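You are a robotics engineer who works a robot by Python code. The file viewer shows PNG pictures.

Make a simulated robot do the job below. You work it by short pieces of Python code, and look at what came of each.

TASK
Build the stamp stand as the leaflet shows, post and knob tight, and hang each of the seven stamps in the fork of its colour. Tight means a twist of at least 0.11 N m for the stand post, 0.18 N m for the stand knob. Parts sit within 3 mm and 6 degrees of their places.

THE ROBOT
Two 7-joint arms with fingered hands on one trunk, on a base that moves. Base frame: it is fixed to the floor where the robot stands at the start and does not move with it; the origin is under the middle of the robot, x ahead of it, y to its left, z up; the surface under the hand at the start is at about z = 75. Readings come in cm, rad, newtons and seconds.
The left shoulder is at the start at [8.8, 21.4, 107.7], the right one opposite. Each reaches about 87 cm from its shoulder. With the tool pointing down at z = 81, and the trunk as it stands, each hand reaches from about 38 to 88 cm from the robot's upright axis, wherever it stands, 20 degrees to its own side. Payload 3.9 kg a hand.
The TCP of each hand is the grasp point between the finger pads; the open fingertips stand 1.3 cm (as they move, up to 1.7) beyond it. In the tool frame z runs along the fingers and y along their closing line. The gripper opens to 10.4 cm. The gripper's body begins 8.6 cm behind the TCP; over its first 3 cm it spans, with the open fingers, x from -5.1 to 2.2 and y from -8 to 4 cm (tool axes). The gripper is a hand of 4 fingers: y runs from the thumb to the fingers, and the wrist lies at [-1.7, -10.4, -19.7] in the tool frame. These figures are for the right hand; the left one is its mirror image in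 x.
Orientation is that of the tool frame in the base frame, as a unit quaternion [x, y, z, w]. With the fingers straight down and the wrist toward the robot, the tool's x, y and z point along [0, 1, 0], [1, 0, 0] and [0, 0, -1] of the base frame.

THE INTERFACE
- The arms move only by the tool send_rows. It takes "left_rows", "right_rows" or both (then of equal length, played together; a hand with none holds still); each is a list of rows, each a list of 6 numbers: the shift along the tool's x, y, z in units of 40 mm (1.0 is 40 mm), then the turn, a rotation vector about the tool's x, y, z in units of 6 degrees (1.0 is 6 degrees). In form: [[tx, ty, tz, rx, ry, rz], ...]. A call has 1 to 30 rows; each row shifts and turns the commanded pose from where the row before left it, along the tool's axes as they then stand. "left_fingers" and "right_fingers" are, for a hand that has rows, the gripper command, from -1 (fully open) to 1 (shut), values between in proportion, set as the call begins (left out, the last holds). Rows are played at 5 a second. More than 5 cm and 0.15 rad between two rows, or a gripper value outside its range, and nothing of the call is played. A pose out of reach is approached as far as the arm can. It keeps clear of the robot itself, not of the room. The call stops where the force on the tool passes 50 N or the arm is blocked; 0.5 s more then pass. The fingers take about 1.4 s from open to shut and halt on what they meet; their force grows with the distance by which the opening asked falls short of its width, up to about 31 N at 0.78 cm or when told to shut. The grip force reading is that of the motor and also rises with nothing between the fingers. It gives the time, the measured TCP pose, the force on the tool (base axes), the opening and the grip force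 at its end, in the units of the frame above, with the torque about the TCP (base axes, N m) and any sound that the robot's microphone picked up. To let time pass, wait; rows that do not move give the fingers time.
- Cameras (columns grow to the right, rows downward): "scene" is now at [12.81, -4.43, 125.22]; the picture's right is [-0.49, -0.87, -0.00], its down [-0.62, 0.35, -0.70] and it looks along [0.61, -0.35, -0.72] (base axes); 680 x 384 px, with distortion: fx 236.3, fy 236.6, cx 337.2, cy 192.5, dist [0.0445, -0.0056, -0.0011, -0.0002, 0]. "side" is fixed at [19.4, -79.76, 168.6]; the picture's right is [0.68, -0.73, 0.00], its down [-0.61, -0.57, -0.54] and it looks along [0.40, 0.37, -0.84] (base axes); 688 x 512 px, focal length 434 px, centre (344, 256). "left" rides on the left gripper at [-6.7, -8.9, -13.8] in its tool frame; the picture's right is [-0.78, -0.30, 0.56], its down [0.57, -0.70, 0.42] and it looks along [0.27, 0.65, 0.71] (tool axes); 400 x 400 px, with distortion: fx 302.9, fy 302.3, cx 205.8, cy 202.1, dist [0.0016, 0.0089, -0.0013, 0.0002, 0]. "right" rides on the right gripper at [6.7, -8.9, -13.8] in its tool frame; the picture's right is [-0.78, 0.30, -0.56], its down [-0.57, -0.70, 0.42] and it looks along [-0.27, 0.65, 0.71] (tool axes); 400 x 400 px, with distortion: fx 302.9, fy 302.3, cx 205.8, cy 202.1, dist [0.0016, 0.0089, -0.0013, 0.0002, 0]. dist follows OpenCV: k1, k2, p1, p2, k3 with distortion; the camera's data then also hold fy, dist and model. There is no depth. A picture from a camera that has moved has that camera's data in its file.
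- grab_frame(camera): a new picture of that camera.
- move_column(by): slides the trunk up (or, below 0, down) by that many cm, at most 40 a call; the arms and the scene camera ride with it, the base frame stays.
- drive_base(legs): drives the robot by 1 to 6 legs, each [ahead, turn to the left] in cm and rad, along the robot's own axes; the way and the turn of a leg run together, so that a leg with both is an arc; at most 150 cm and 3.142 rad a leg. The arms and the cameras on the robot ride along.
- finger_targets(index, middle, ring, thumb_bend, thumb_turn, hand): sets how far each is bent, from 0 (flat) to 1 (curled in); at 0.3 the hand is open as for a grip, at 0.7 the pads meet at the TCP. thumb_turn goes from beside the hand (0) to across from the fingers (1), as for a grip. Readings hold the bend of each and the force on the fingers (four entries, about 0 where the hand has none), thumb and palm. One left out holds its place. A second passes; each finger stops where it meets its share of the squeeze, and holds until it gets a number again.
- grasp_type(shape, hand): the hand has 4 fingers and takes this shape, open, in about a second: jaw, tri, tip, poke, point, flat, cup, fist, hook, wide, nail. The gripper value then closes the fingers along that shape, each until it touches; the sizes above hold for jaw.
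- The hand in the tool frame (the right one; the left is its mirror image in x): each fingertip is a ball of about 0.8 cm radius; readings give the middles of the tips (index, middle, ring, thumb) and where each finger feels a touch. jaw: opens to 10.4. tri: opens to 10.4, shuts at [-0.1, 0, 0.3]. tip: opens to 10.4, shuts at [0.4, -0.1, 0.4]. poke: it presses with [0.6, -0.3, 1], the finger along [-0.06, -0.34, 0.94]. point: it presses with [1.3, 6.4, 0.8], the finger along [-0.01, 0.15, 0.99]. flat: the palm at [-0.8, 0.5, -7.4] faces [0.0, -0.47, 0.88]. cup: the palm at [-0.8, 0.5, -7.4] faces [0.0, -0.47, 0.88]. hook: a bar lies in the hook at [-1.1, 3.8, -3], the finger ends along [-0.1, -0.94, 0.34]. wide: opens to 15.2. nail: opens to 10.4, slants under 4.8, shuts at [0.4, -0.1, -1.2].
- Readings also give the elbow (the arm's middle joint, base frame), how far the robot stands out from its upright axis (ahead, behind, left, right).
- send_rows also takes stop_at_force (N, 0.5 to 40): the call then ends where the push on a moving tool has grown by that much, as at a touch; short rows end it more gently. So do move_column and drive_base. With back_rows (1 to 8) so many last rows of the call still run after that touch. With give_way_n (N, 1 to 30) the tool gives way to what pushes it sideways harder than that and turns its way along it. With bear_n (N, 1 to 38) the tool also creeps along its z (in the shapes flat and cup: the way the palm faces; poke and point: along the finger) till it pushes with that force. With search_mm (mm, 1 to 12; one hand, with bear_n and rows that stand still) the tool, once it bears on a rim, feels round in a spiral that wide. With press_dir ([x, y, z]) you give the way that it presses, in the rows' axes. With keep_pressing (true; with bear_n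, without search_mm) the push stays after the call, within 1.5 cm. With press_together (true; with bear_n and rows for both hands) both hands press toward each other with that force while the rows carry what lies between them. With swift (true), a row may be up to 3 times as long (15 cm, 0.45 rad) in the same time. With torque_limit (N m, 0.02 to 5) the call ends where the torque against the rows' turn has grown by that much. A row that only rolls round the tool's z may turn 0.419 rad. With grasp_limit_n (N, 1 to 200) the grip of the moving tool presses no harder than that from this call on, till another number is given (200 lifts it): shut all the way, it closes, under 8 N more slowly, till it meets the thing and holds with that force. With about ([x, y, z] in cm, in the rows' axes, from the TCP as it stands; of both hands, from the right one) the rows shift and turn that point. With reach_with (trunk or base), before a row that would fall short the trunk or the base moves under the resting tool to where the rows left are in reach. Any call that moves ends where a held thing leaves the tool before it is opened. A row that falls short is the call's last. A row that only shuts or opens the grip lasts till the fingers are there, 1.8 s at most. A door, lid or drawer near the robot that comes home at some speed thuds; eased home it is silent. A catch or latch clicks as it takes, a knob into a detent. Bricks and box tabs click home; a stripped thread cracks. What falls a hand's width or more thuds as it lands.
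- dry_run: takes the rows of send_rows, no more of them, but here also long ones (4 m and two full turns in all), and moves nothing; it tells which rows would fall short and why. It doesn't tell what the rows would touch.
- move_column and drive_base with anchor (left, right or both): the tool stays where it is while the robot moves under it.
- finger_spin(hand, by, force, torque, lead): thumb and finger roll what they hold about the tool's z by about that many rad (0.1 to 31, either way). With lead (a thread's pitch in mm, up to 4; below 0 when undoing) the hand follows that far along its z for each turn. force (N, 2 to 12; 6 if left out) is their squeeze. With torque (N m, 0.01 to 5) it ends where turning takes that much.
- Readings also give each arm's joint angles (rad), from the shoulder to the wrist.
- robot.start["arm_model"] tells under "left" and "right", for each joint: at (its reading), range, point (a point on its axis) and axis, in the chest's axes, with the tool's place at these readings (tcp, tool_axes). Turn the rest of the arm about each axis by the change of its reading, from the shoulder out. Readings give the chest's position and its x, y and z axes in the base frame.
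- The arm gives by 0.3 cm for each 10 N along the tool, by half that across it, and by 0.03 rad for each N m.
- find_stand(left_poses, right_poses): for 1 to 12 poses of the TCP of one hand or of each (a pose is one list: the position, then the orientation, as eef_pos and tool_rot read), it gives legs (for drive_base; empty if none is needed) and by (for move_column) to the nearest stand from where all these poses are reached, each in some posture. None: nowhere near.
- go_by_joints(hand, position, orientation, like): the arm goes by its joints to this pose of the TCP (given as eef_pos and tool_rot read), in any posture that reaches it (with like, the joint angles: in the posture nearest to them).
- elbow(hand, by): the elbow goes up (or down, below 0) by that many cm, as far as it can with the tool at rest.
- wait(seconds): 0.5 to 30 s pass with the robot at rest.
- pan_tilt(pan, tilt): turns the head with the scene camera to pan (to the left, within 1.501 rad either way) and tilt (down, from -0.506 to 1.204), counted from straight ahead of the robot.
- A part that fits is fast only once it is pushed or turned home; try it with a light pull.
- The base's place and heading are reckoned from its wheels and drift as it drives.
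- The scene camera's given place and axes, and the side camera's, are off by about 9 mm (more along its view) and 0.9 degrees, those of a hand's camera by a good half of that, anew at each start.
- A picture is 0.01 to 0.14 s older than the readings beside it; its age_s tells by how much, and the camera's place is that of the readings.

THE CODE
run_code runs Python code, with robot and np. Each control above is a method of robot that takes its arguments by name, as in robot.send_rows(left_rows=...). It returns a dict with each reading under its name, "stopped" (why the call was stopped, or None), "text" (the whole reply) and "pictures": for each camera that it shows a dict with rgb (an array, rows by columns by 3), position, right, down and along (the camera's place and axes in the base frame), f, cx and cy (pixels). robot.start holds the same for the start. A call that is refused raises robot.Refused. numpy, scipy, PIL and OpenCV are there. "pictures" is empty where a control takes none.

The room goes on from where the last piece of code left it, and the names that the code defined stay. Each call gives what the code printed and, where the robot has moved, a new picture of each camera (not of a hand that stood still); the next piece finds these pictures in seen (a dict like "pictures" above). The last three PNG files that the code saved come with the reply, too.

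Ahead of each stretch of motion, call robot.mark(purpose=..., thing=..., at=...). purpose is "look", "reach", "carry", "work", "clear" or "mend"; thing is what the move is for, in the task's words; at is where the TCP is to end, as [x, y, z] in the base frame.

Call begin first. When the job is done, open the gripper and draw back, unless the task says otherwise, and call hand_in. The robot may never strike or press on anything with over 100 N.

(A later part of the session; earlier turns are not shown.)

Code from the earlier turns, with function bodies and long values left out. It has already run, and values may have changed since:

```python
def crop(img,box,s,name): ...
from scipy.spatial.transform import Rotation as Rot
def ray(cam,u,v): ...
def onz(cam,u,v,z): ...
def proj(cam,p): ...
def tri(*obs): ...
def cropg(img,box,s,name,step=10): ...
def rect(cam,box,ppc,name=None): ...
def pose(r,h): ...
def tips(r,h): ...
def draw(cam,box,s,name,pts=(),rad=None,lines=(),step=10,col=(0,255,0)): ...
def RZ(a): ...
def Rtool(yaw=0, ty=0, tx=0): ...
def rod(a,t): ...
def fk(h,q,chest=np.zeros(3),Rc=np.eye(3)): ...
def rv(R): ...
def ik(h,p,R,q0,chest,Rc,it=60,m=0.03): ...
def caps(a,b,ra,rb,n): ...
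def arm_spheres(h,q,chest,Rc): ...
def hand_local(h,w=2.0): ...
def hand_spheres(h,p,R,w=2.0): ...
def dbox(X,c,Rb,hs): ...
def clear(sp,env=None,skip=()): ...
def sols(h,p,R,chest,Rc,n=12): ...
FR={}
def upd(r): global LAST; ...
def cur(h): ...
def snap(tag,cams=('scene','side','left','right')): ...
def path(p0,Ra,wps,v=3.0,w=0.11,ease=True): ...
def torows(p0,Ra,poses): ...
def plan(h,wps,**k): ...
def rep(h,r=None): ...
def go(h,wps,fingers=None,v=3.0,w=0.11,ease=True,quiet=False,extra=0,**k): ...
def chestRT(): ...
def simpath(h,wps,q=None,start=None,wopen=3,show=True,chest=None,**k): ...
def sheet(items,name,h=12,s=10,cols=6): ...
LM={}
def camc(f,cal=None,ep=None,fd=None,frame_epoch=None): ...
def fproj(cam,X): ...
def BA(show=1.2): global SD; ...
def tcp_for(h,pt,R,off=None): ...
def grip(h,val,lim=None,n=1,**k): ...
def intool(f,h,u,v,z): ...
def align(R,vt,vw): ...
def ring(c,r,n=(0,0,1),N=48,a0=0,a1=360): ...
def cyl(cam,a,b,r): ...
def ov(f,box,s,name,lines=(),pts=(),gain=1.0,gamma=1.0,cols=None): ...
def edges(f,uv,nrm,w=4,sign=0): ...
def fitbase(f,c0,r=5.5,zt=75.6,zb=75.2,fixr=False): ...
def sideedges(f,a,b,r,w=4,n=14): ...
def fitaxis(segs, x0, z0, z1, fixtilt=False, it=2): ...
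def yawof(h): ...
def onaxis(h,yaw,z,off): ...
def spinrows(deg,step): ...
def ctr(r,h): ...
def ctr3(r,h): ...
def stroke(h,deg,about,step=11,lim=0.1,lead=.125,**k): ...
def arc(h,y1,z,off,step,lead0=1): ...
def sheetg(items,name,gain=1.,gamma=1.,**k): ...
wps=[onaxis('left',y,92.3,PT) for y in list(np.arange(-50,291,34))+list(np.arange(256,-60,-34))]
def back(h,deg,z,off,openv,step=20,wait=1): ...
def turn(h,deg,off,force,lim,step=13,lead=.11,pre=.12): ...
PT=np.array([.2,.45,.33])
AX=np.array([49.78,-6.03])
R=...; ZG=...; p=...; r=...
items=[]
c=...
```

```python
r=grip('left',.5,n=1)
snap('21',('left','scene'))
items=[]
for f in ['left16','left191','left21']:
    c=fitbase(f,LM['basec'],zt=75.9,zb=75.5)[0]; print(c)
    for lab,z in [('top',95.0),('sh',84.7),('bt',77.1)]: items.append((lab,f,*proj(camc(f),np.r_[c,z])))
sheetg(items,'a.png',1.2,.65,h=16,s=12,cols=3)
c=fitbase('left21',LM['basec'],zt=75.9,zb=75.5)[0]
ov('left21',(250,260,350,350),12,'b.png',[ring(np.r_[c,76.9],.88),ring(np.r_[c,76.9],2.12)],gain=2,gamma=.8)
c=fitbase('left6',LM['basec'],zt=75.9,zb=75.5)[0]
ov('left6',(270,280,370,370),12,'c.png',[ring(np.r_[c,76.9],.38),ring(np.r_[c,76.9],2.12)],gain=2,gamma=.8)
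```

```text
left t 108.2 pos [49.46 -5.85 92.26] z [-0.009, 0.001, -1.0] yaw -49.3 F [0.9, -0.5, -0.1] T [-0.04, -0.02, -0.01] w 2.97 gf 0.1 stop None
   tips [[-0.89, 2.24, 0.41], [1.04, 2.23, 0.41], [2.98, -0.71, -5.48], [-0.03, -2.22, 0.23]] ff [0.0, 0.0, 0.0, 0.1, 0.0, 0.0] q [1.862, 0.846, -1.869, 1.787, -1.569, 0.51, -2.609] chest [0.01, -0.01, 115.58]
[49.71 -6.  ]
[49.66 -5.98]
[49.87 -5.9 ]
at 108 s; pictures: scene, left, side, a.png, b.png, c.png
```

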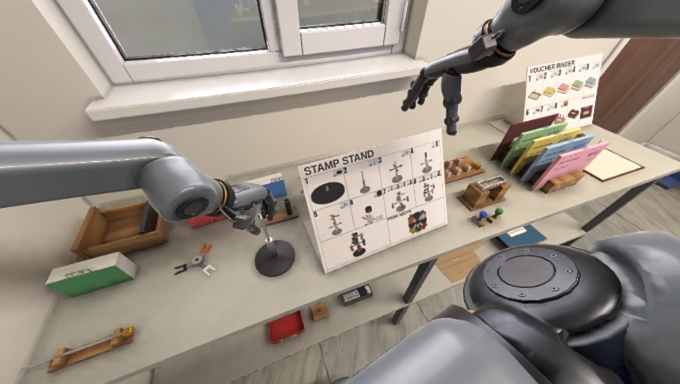

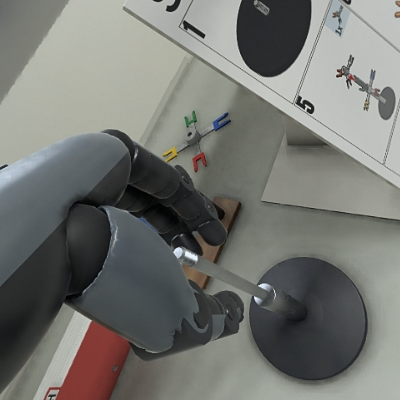

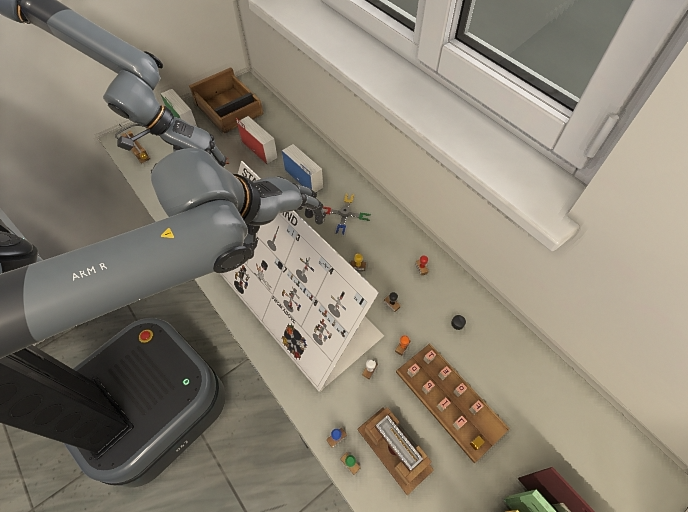

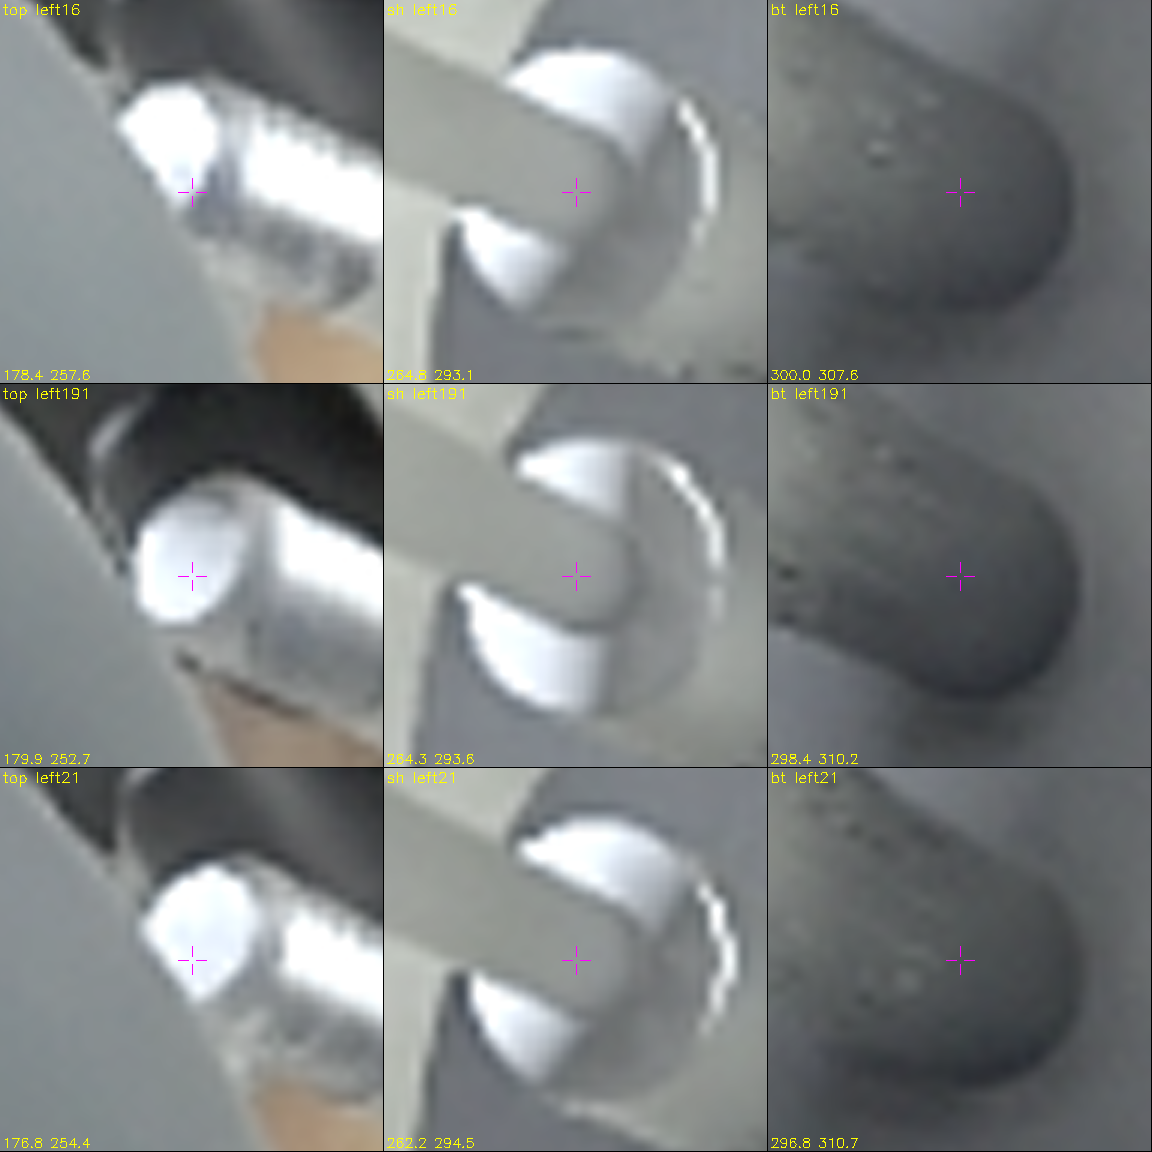

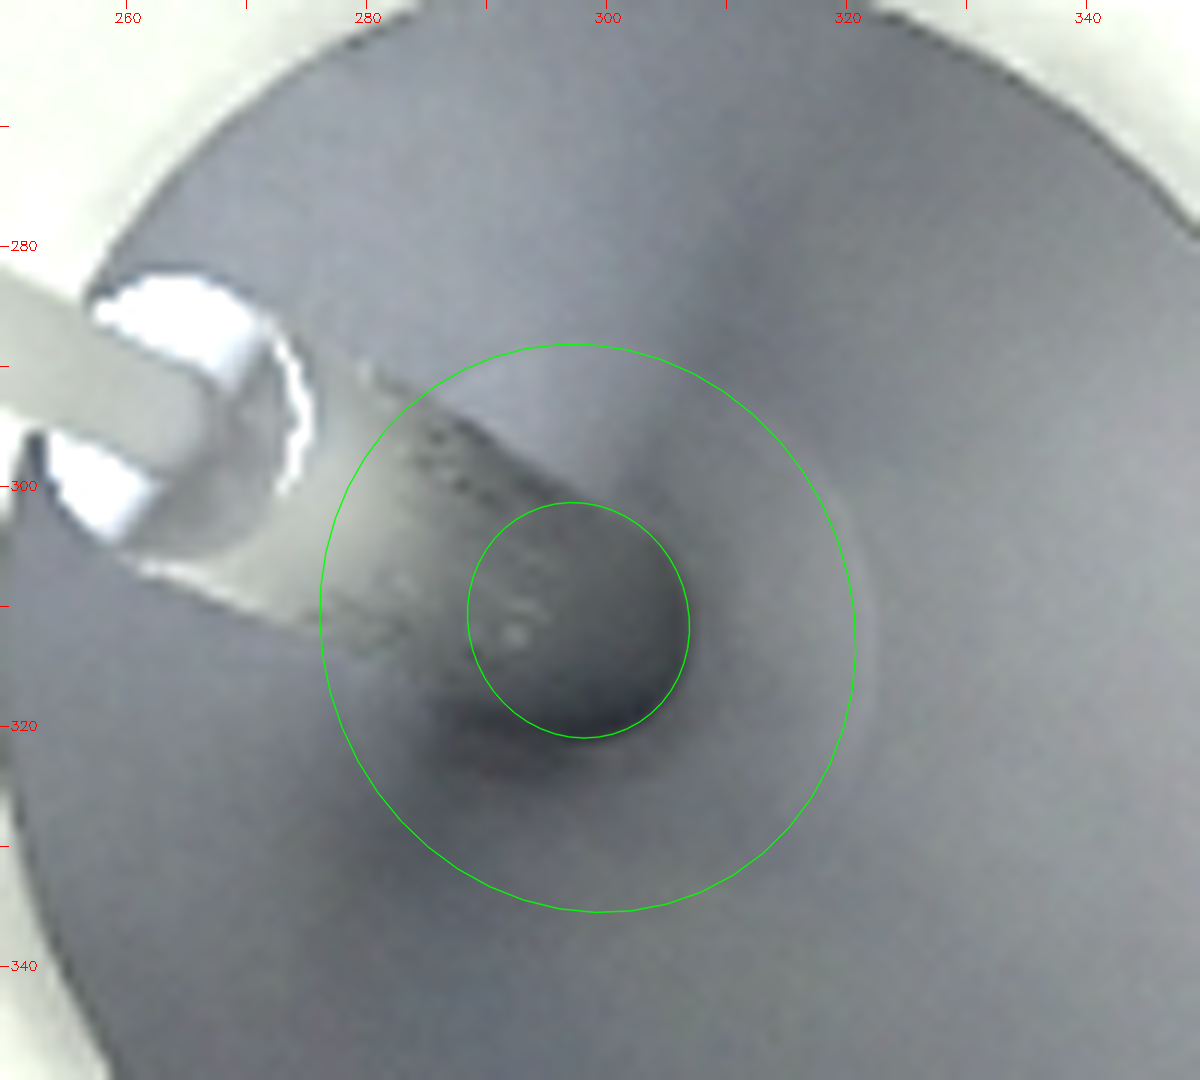

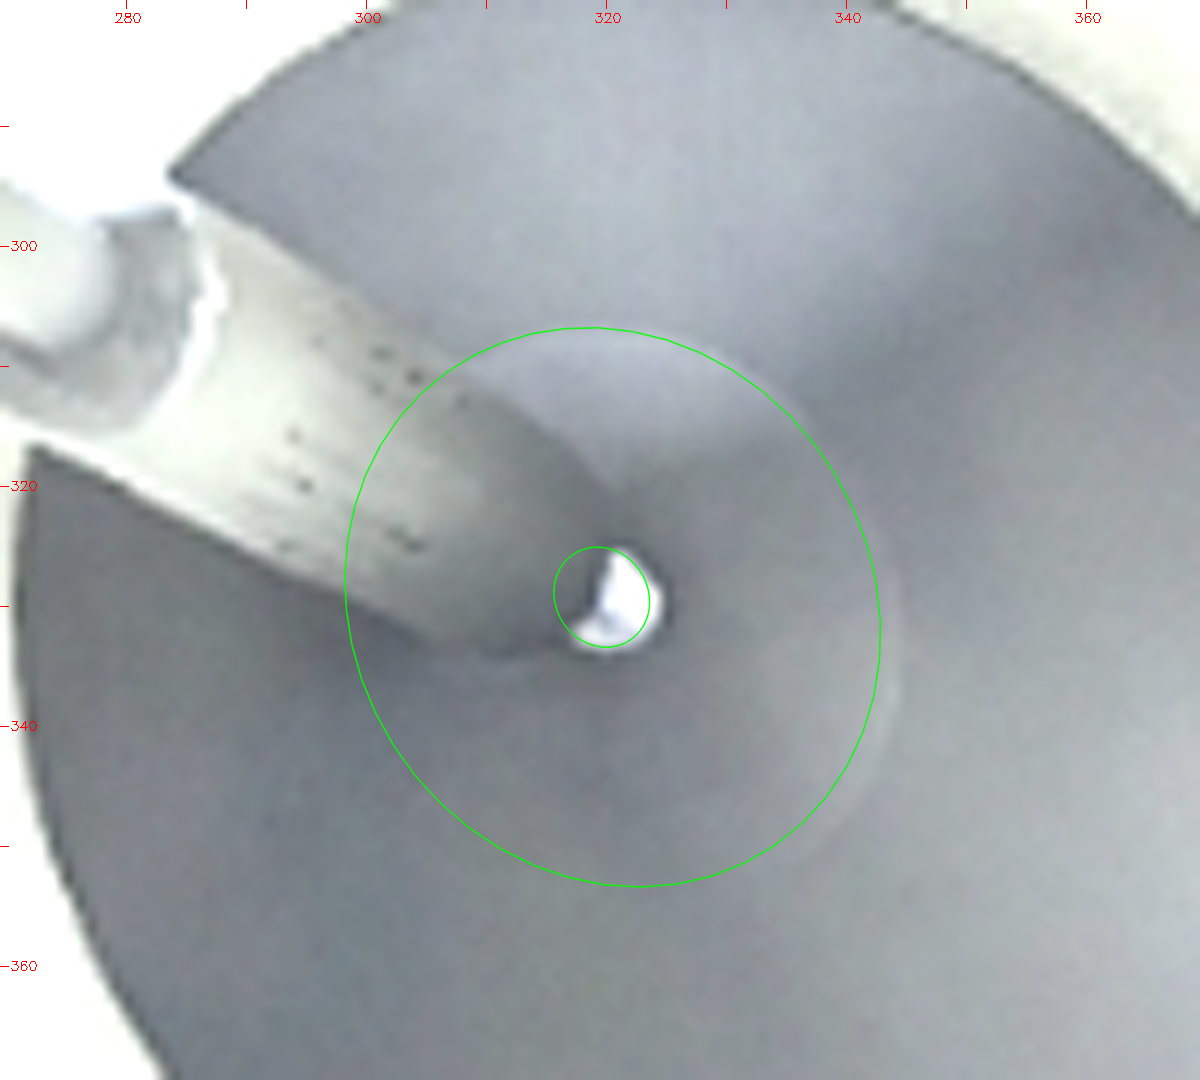

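```python
AX=np.array([49.78,-6.0]); PT=np.array([.2,.2,.33]); ZG=92.1
for k in range(2):
    r=back('left',335,ZG,PT,.5,wait=k); p,R=cur('left'); print(p+R@PT,yawof('left'))
    snap('22%d'%k,('left',))
    r=turn('left',335,PT,6,.09,pre=.08); rep('left'); c=ctr3(r,'left'); p,R=cur('left'); print(r['left_touch'],c,None if c is None else p+R@c)
    ZG-=.1
    if r['stopped']: break
r=grip('left',.5,n=1)
snap('23',('left','scene'))
items=[]
for f in ['left21','left220','left221','left23']:
    if f not in FR: continue
    c=fitbase(f,LM['basec'],zt=75.9,zb=75.5)[0]; print(c)
    for lab,z in [('top',94.8),('sh',84.5),('bt',76.6)]: items.append((lab,f,*proj(camc(f),np.r_[c,z])))
sheetg(items,'a.png',1.2,.65,h=14,s=11,cols=3)
```

```text
[49.72 -6.04 92.17] -73.78839683962899
left t 119.9 pos [49.42 -5.94 92.47] z [0.002, 0.005, -1.0] yaw -48.9 F [-2.0, 0.8, -0.4] T [0.01, 0.02, 0.02] w 0.11 gf 5.4 stop None
   tips [[-0.73, 0.41, 0.29], [1.01, 0.81, 0.28], [3.01, -0.56, -6.41], [-0.23, -0.63, 0.17]] ff [3.1, 4.9, 0.1, 0.0, 5.0, 0.0] q [1.869, 0.841, -1.868, 1.792, -1.6, 0.515, -2.573] chest [0.07, 0.04, 115.59]
[[-0.02, 0.29, 0.29], [0.61, 0.47, 0.23], None, [0.06, -0.01, 0.2]] [0.34 0.23 0.24] [49.82 -5.89 92.23]
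[49.83 -6.15 92.07] -73.78742250650257
left t 132.1 pos [49.45 -5.92 92.26] z [0.0, 0.0, -1.0] yaw -49.0 F [-1.2, 2.4, 1.2] T [-0.05, 0.03, 0.05] w 0.01 gf 5.7 stop None
   tips [[-0.67, 0.5, 0.3], [1.15, -0.31, 0.17], [3.1, -0.38, -6.4], [-0.24, -0.4, 0.28]] ff [5.7, 9.2, 0.0, 0.0, 6.1, 0.0] q [1.847, 0.85, -1.852, 1.791, -1.609, 0.518, -2.581] chest [0.05, 0.06, 115.71]
[[-0.3, 0.45, 0.26], [0.54, 0.26, -0.18], None, [0.16, -0.02, 0.21]] [0.13 0.41 0.1 ] [49.82 -6.15 92.16]
left t 133.8 pos [49.57 -6.06 92.26] z [0.001, -0.004, -1.0] yaw -48.8 F [0.2, 0.0, 0.0] T [0.0, -0.01, -0.04] w 2.93 gf 0.1 stop None
   tips [[-0.92, 2.17, 0.36], [1.18, 2.09, 0.34], [2.97, -0.76, -5.4], [-0.01, -2.13, 0.34]] ff [0.1, 0.0, 0.1, 0.0, 0.0, 0.0] q [1.848, 0.846, -1.85, 1.789, -1.611, 0.518, -2.578] chest [0.07, 0.01, 115.71]
[49.87 -5.9 ]
[49.87 -5.85]
[49.92 -6.07]
[49.89 -5.52]
at 134 s; pictures: scene, side, a.png
```

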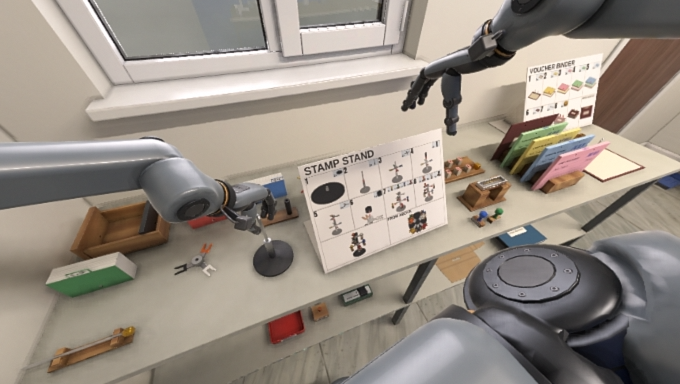

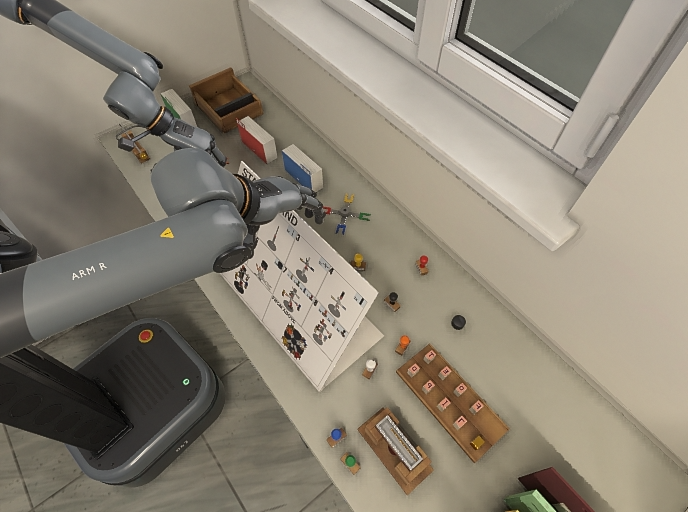

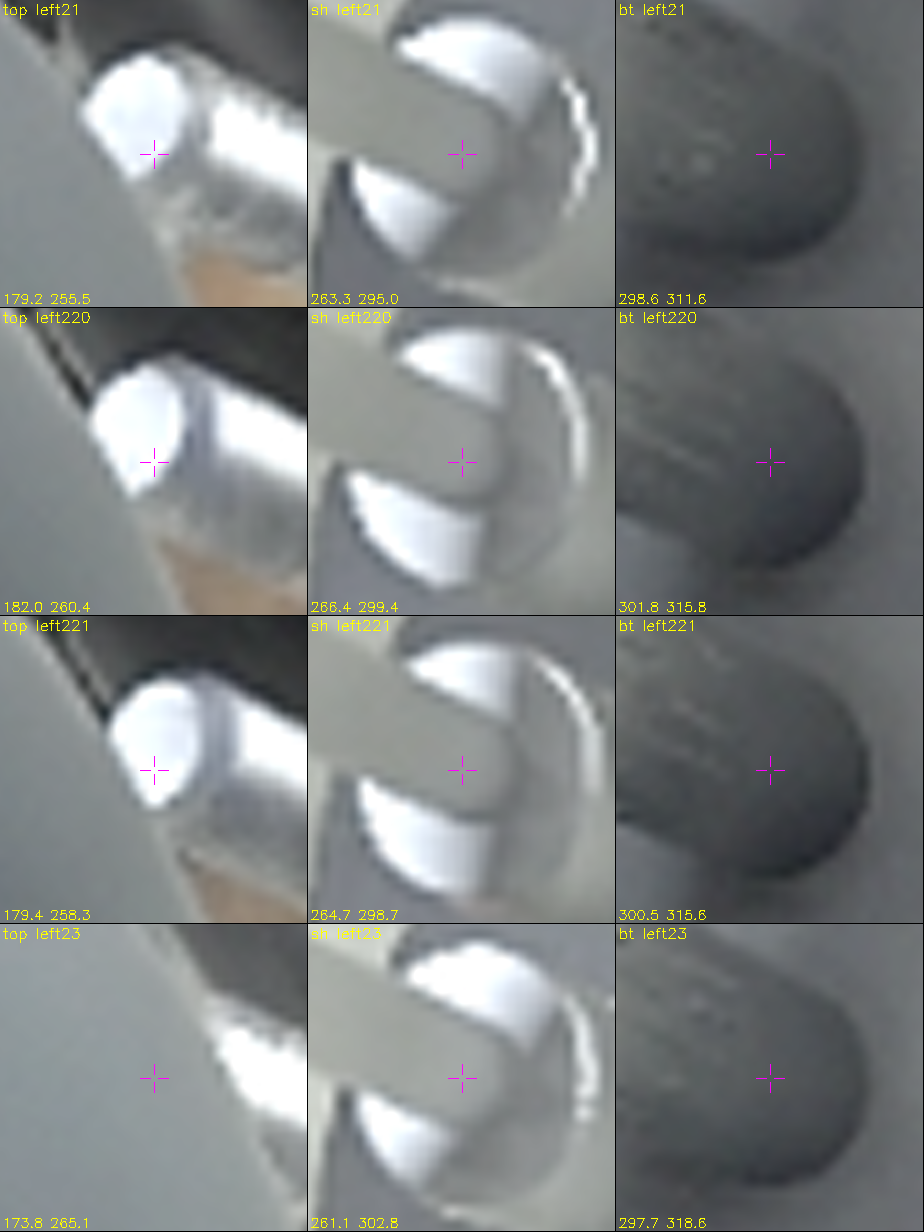

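```python
print(fitbase('scene23',LM['basec'],zt=75.9,zb=75.5),fitbase('scene21',LM['basec'],zt=75.9,zb=75.5))
AX=np.array([49.87,-5.55]); PK=np.array([.15,0,.33])
def onax(h,yaw,ty,z,off): R=Rtool(yaw,ty); return (np.r_[AX,z]-R@off,R)
wps=[onax('left',-30,-12,91,PK),onax('left',-10,-30,88,PK),onax('left',5,-38,81.7,PK)]
tw=[onax('left',y,-38,81.7,PK) for y in (-10,-25,-40,-55,-70,-85)]
o=simpath('left',wps+tw,wopen=4); print(np.array([np.r_[x[4],x[1],x[2][0],x[3][0]] for x in o])[::2])
print(robot.dry_run(left_rows=torows(*cur('left'),wps+tw))['text'])
# clearance of the rod from the hand's body on the way
for a,b in path(*cur('left'),wps):
    s=hand_spheres('left',a,b,4); m=s[:,2]<95.5; print(round((np.linalg.norm(s[m,:2]-AX,axis=1)-s[m,3]).min(),1),end=' ')
```

```text
(array([50.09, -5.56]), np.float64(5.60779208297401), np.int64(72), np.float64(0.027582617469585013)) (array([49.84, -5.97]), np.float64(5.617253204769035), np.int64(72), np.float64(0.01618506263879782))
max ik err 0.02 arm (np.float64(5.6885539602598705), 'lwall') hand (np.float64(6.589334897112938), 'leaf') q end [ 1.7   0.22 -2.29  0.85 -2.83 -1.2  -1.15]
[[ 1.85  0.85 -1.85  1.79 -1.62  0.51 -2.53  0.   10.88  6.59]
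 [ 1.84  0.86 -1.86  1.81 -1.68  0.5  -2.3   0.   10.44  7.65]
 [ 1.82  0.88 -1.87  1.83 -1.79  0.49 -2.01  0.01  9.86  8.96]
 [ 1.74  0.91 -1.82  1.88 -2.02  0.48 -1.65  0.01  8.5   9.78]
 [ 1.58  0.94 -1.71  1.93 -2.29  0.55 -1.3   0.    6.69 10.54]
 [ 1.3   0.88 -1.58  1.96 -2.69  0.71 -0.96  0.    5.95 10.36]
 [ 1.31  0.9  -1.62  1.91 -2.67  0.55 -1.02  0.01  5.69 10.67]
 [ 1.49  0.87 -1.82  1.79 -2.51  0.23 -1.18  0.02  7.34 11.27]
 [ 1.7   0.74 -2.08  1.65 -2.45 -0.1  -1.18  0.   11.66 10.86]
 [ 1.78  0.62 -2.2   1.51 -2.54 -0.37 -1.1   0.   14.05 10.27]
 [ 1.78  0.52 -2.23  1.36 -2.66 -0.6  -1.07  0.   14.05  9.72]
 [ 1.75  0.43 -2.23  1.19 -2.78 -0.83 -1.07  0.   14.05  9.26]
 [ 1.72  0.3  -2.25  0.98 -2.83 -1.07 -1.11  0.   14.05  8.52]
 [ 1.7   0.22 -2.29  0.85 -2.83 -1.2  -1.15  0.   14.05  8.09]]
every row is in reach
left fingertips at the last pose, as now bent (base frame): [[49.1, -7.8, 82.3], [50.7, -7.5, 81.1], [55.5, -4.3, 84.5], [49.5, -3.3, 81.8]]
1.9 1.9 2.0 2.0 2.0 2.0 2.0 2.0 2.0 2.0 2.0 2.0 2.0
at 134 s; pictures: scene, side
```

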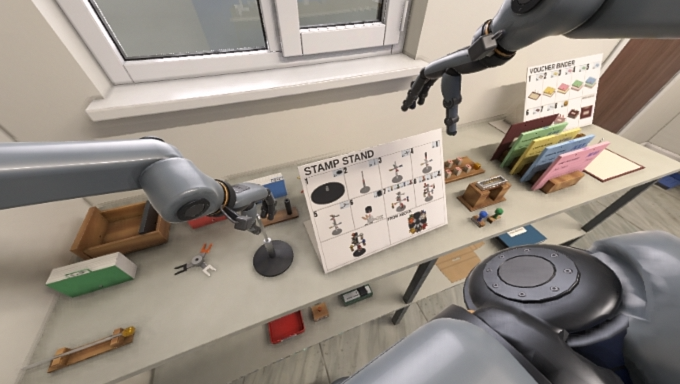

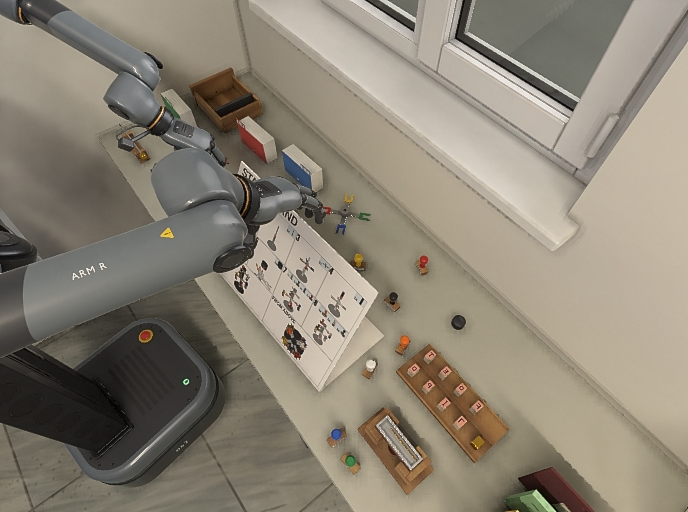

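```python
AX=np.array([49.97,-5.55])
wps=[onax('left',-28,-12,91,PK),onax('left',-5,-30,88,PK),onax('left',12,-38,81.7,PK)]
print(robot.dry_run(left_rows=torows(*cur('left'),wps+[onax('left',y,-38,81.7,PK) for y in (0,-15,-30)]))['text'])
robot.mark(purpose='reach',thing='stand post',at=wps[-1][0].tolist())
go('left',wps,fingers=.15,v=2,w=.1)
p,R=cur('left'); print(p+R@PK)
snap('24',('left','scene'))
print(fitbase('left24',np.r_[AX,0],zt=75.9,zb=75.5))
ov('left24',(100,100,400,400),4,'a.png',cyl(camc('left24'),np.r_[AX,76.6],np.r_[AX,84.3],.88)+cyl(camc('left24'),np.r_[AX,84.3],np.r_[AX,94.6],.38),gain=1.2,gamma=.8)
```

```text
every row is in reach
left fingertips at the last pose, as now bent (base frame): [[51.4, -7.4, 82.3], [52.1, -5.9, 81.1], [52.2, -0.2, 84.5], [47.9, -4.5, 81.8]]
left t 137.3 pos [49.95 -5.42 82.04] z [0.125, -0.605, -0.786] yaw 11.8 F [-0.2, 0.3, 0.4] T [0.01, 0.0, 0.0] w 4.39 gf 0.2 stop None
   tips [[-0.97, 3.04, 0.37], [1.14, 3.06, 0.44], [2.97, -0.76, -5.4], [0.05, -3.05, 0.33]] ff [0.0, 0.0, 0.0, 0.0, 0.0, 0.0] q [1.288, 0.831, -1.592, 1.993, -2.798, 0.904, -0.731] chest [-0.01, 0.04, 115.71]
[49.97 -5.5  81.69]
(array([49.87, -5.39]), np.float64(5.584569808823324), np.int64(42), np.float64(0.007379935348108102))
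at 137 s; pictures: scene, left, side, a.png
```

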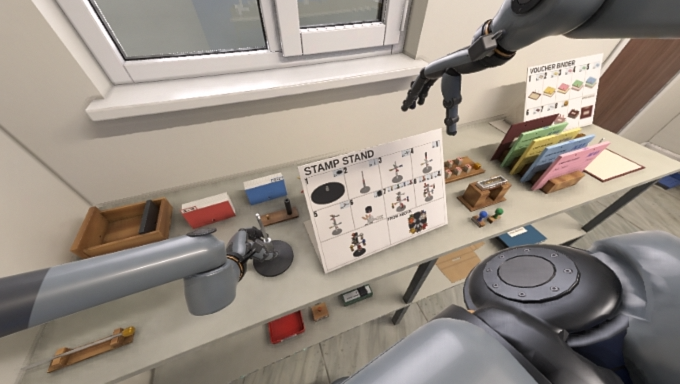

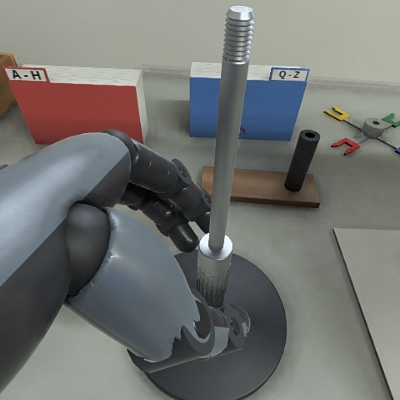

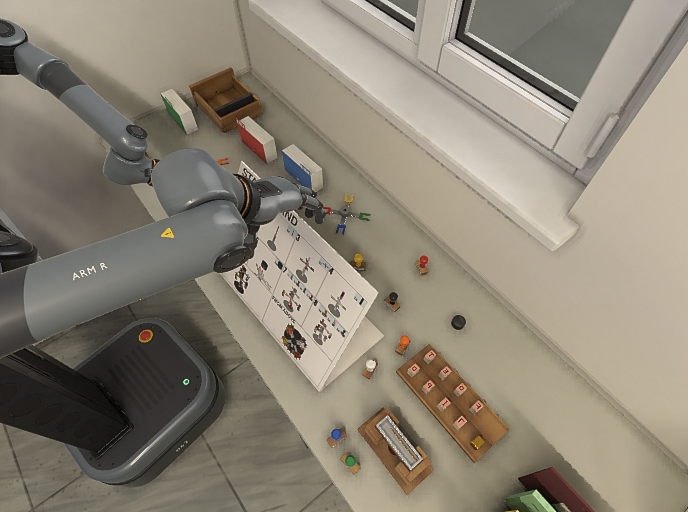

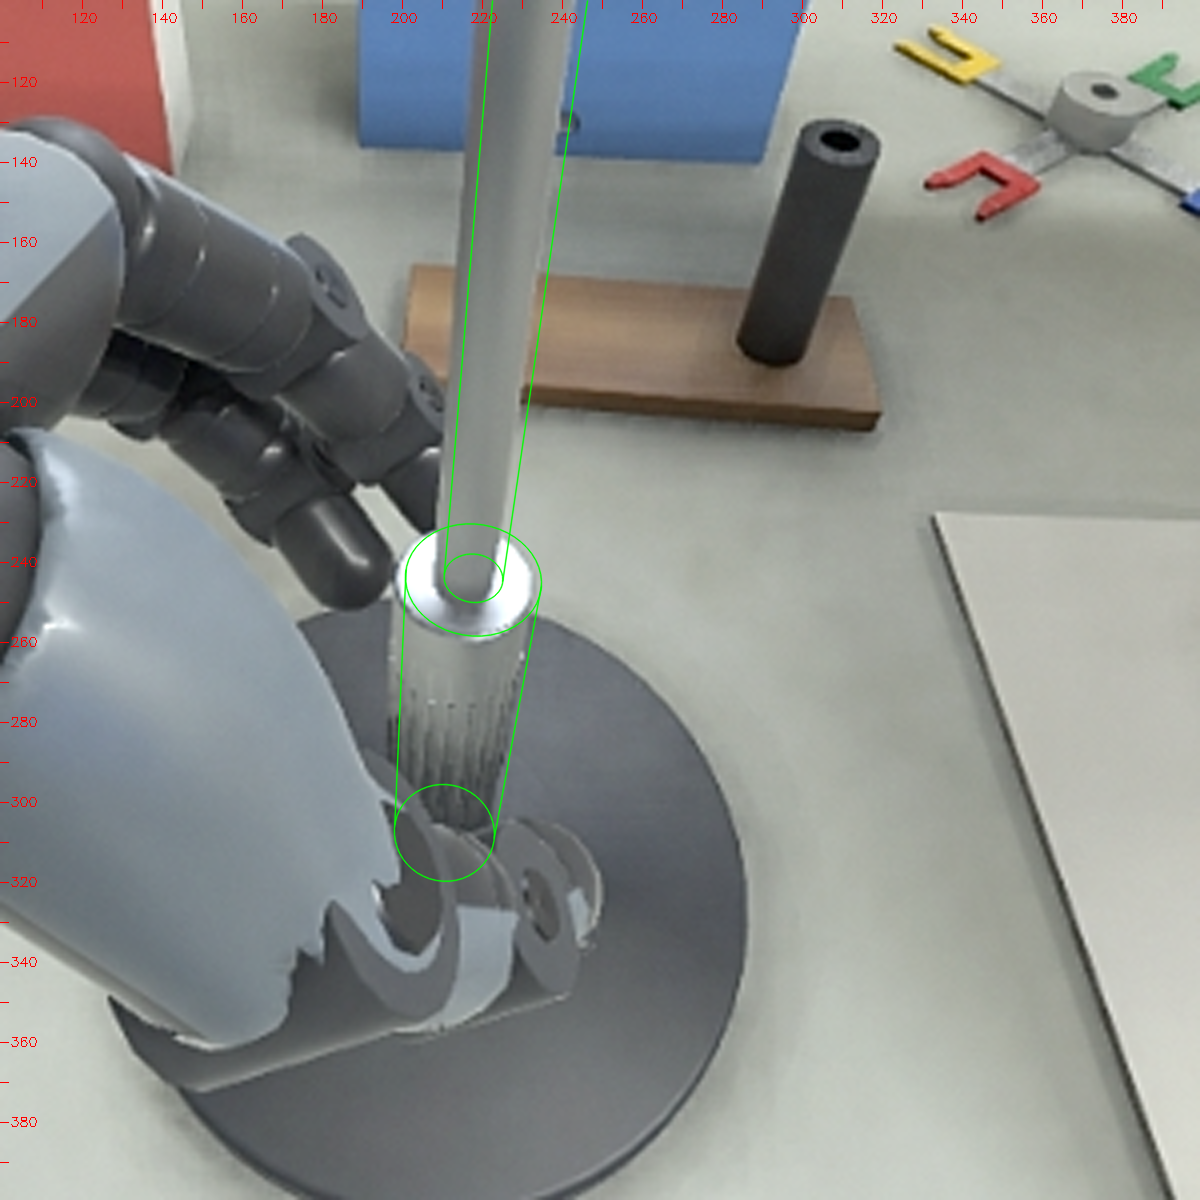

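```python
robot.mark(purpose='work',thing='stand post',at=cur('left')[0].tolist())
r=grip('left',1,28,n=3); print(r['left_touch'],r.get('left_mean force'))
p,R=cur('left'); dn=R.T@np.array([0,0,-1.])
tc=np.array([r['left_touch'][i] for i in (0,1,3) if r['left_touch'][i] is not None]); W=(p+tc@R.T); print(W)
if len(tc)==3:
    A_=2*(W[1:,:2]-W[0,:2]); b_=(W[1:,:2]**2).sum(1)-(W[0,:2]**2).sum(); cc=np.linalg.solve(A_,b_); print('centre',cc,np.linalg.norm(W[0,:2]-cc))
```

```text
left t 139.8 pos [49.98 -5.43 82.01] z [0.128, -0.603, -0.787] yaw 11.9 F [1.7, -0.5, -0.9] T [0.05, -0.04, 0.04] w 1.26 gf 19.5 stop None
   tips [[-0.74, 1.44, 0.48], [1.09, 1.28, 0.33], [2.99, -0.73, -5.99], [0.04, -1.27, 0.15]] ff [9.1, 9.6, 0.0, 0.1, 17.1, 0.0] q [1.29, 0.829, -1.592, 1.991, -2.798, 0.908, -0.733] chest [0.01, 0.03, 115.71]
[[-0.48, 0.91, 0.22], [0.76, 0.95, 0.91], None, [-0.03, -0.8, 0.2]] [0.65, -0.14, 0.02]
[[50.98 -5.75 82.13]
 [50.9  -5.2  80.83]
 [49.23 -5.74 81.87]]
centre [50.1  -5.58] 0.8887624688497378
at 140 s; pictures: scene, left, side
```

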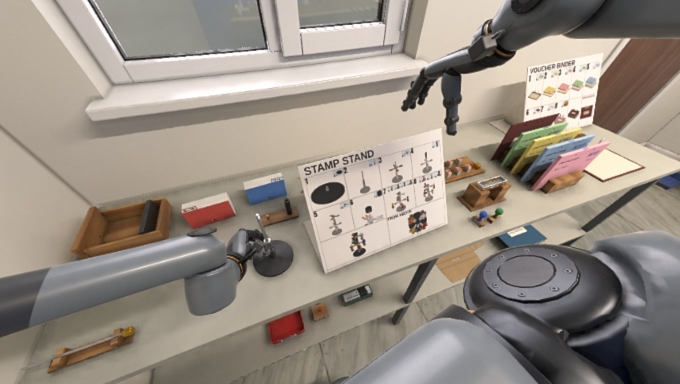

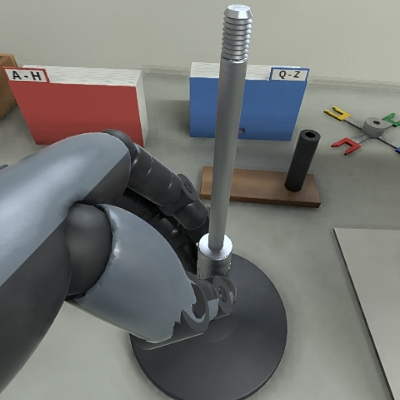

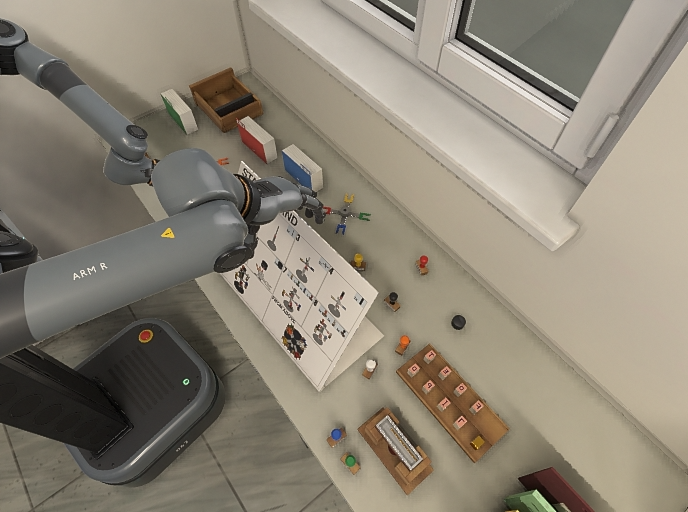

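```python
p,R=cur('left'); ab=R.T@(np.r_[cc,81.7]-p); dn=R.T@np.array([0,0,-1.])
rows=[[0.]*6]*5+[[0,0,0]+[float(x) for x in dn*2/6]]*20
r=upd(robot.send_rows(left_rows=rows,about=[float(x) for x in ab],bear_n=10,press_dir=[float(x) for x in dn],torque_limit=0.17,keep_pressing=True)); print(r['text'])
rep('left')
```

```text
time: 147.2
left_eef_pos: [50.07, -5.46, 81.93]
left_tool_rot: [0.808, 0.491, -0.278, 0.171]
left_ft_force: [1.0, 0.5, 10.2]
left_still pressing with: 10
left_wrist_torque: [0.01, -0.15, 0.22]
left_grip_width: 1.16
left_grip_force: 28.3
left_shape: tri
left_bend: [0.67, 0.67, 1.0, 0.65, 1.0]
left_finger forces: [10.9, 17.5, 0.0, 0.0, 27.1, 0.1]
left_fingertips: [[-0.84, 1.3, 0.34], [1.09, 1.28, 0.33], [3.02, -0.51, -6.36], [0.04, -1.27, 0.15]]
left_touch: [[-0.64, 0.87, 0.19], [0.7, 0.99, 1.04], -, [0.03, -0.81, 0.18]]
left_joint angles: [1.662, 0.766, -2.023, 1.682, -2.621, -0.042, -1.026]
left_elbow: [36.02, 31.5, 122.28]
right_eef_pos: [41.97, -43.53, 112.51]
right_tool_rot: [0.707, 0.708, 0.0, -0.001]
right_ft_force: [-0.6, 0.0, 0.4]
right_wrist_torque: [0.0, 0.01, -0.01]
right_grip_width: 10.35
right_grip_force: 0.1
right_shape: jaw
right_bend: [0.3, 0.3, 0.3, 0.3, 0.98]
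right_finger forces: [0.0, 0.1, 0.0, 0.1, 0.1, 0.1]
right_fingertips: [[1.17, 5.88, 0.22], [-1.11, 5.96, 0.43], [-3.51, 5.95, 0.02], [0.03, -5.96, 0.07]]
right_joint angles: [0.819, 2.56, -1.007, 2.012, -0.686, 0.766, 2.82]
right_elbow: [-2.31, -41.32, 135.22]
left joints allow a turn about the tool's z of: [2.269, -0.698]
trunk travel left (down, up): [-60.9, 33.1]
robot x, y, heading: [-0.35, -0.16, 0.001]
stands out: [57.5, 23.5, 39.2, 55.8]
chest position: [-0.12, 0.11, 115.71]
chest axes: [[1.0, -0.0001, 0.0008], [0.0001, 1.0, -0.0002], [-0.0008, 0.0002, 1.0]]
head pan, tilt: [-0.517, 0.798]
left t 147.2 pos [50.07 -5.46 81.93] z [-0.281, -0.549, -0.787] yaw -27.4 F [1.0, 0.5, 10.2] T [0.01, -0.15, 0.22] w 1.16 gf 28.3 stop None
   tips [[-0.84, 1.3, 0.34], [1.09, 1.28, 0.33], [3.02, -0.51, -6.36], [0.04, -1.27, 0.15]] ff [10.9, 17.5, 0.0, 0.0, 27.1, 0.1] q [1.662, 0.766, -2.023, 1.682, -2.621, -0.042, -1.026] chest [-0.12, 0.11, 115.71]
at 147 s; pictures: scene, left, side
```

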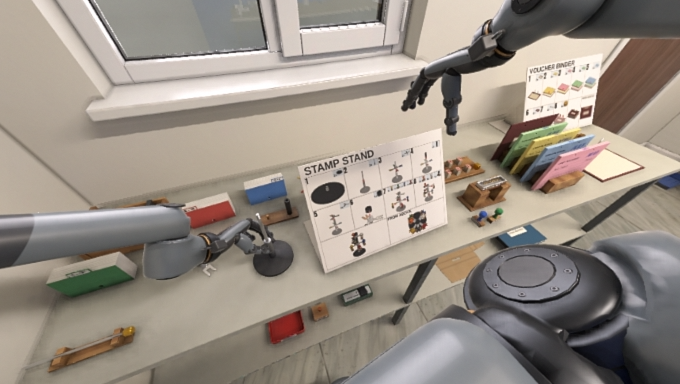

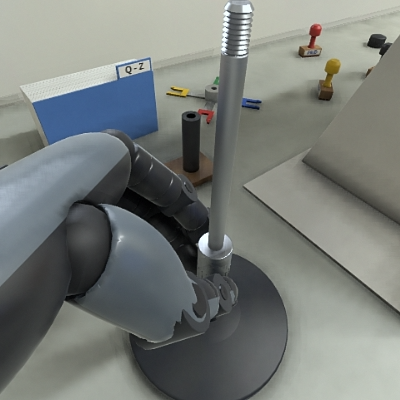

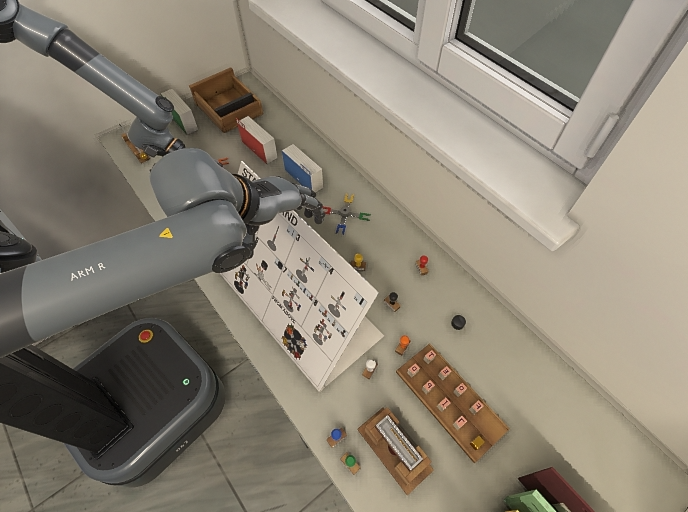

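```python
snap('25',('left','scene','side','right'))
cropg(FR['left25']['rgb'],(270,10,400,120),10,'a.png')
cropg(FR['side25']['rgb'],(315,415,375,485),14,'b.png')
cropg(FR['right25']['rgb'],(70,110,230,240),8,'c.png')
```

```text
at 147 s; pictures: a.png, b.png, c.png
```

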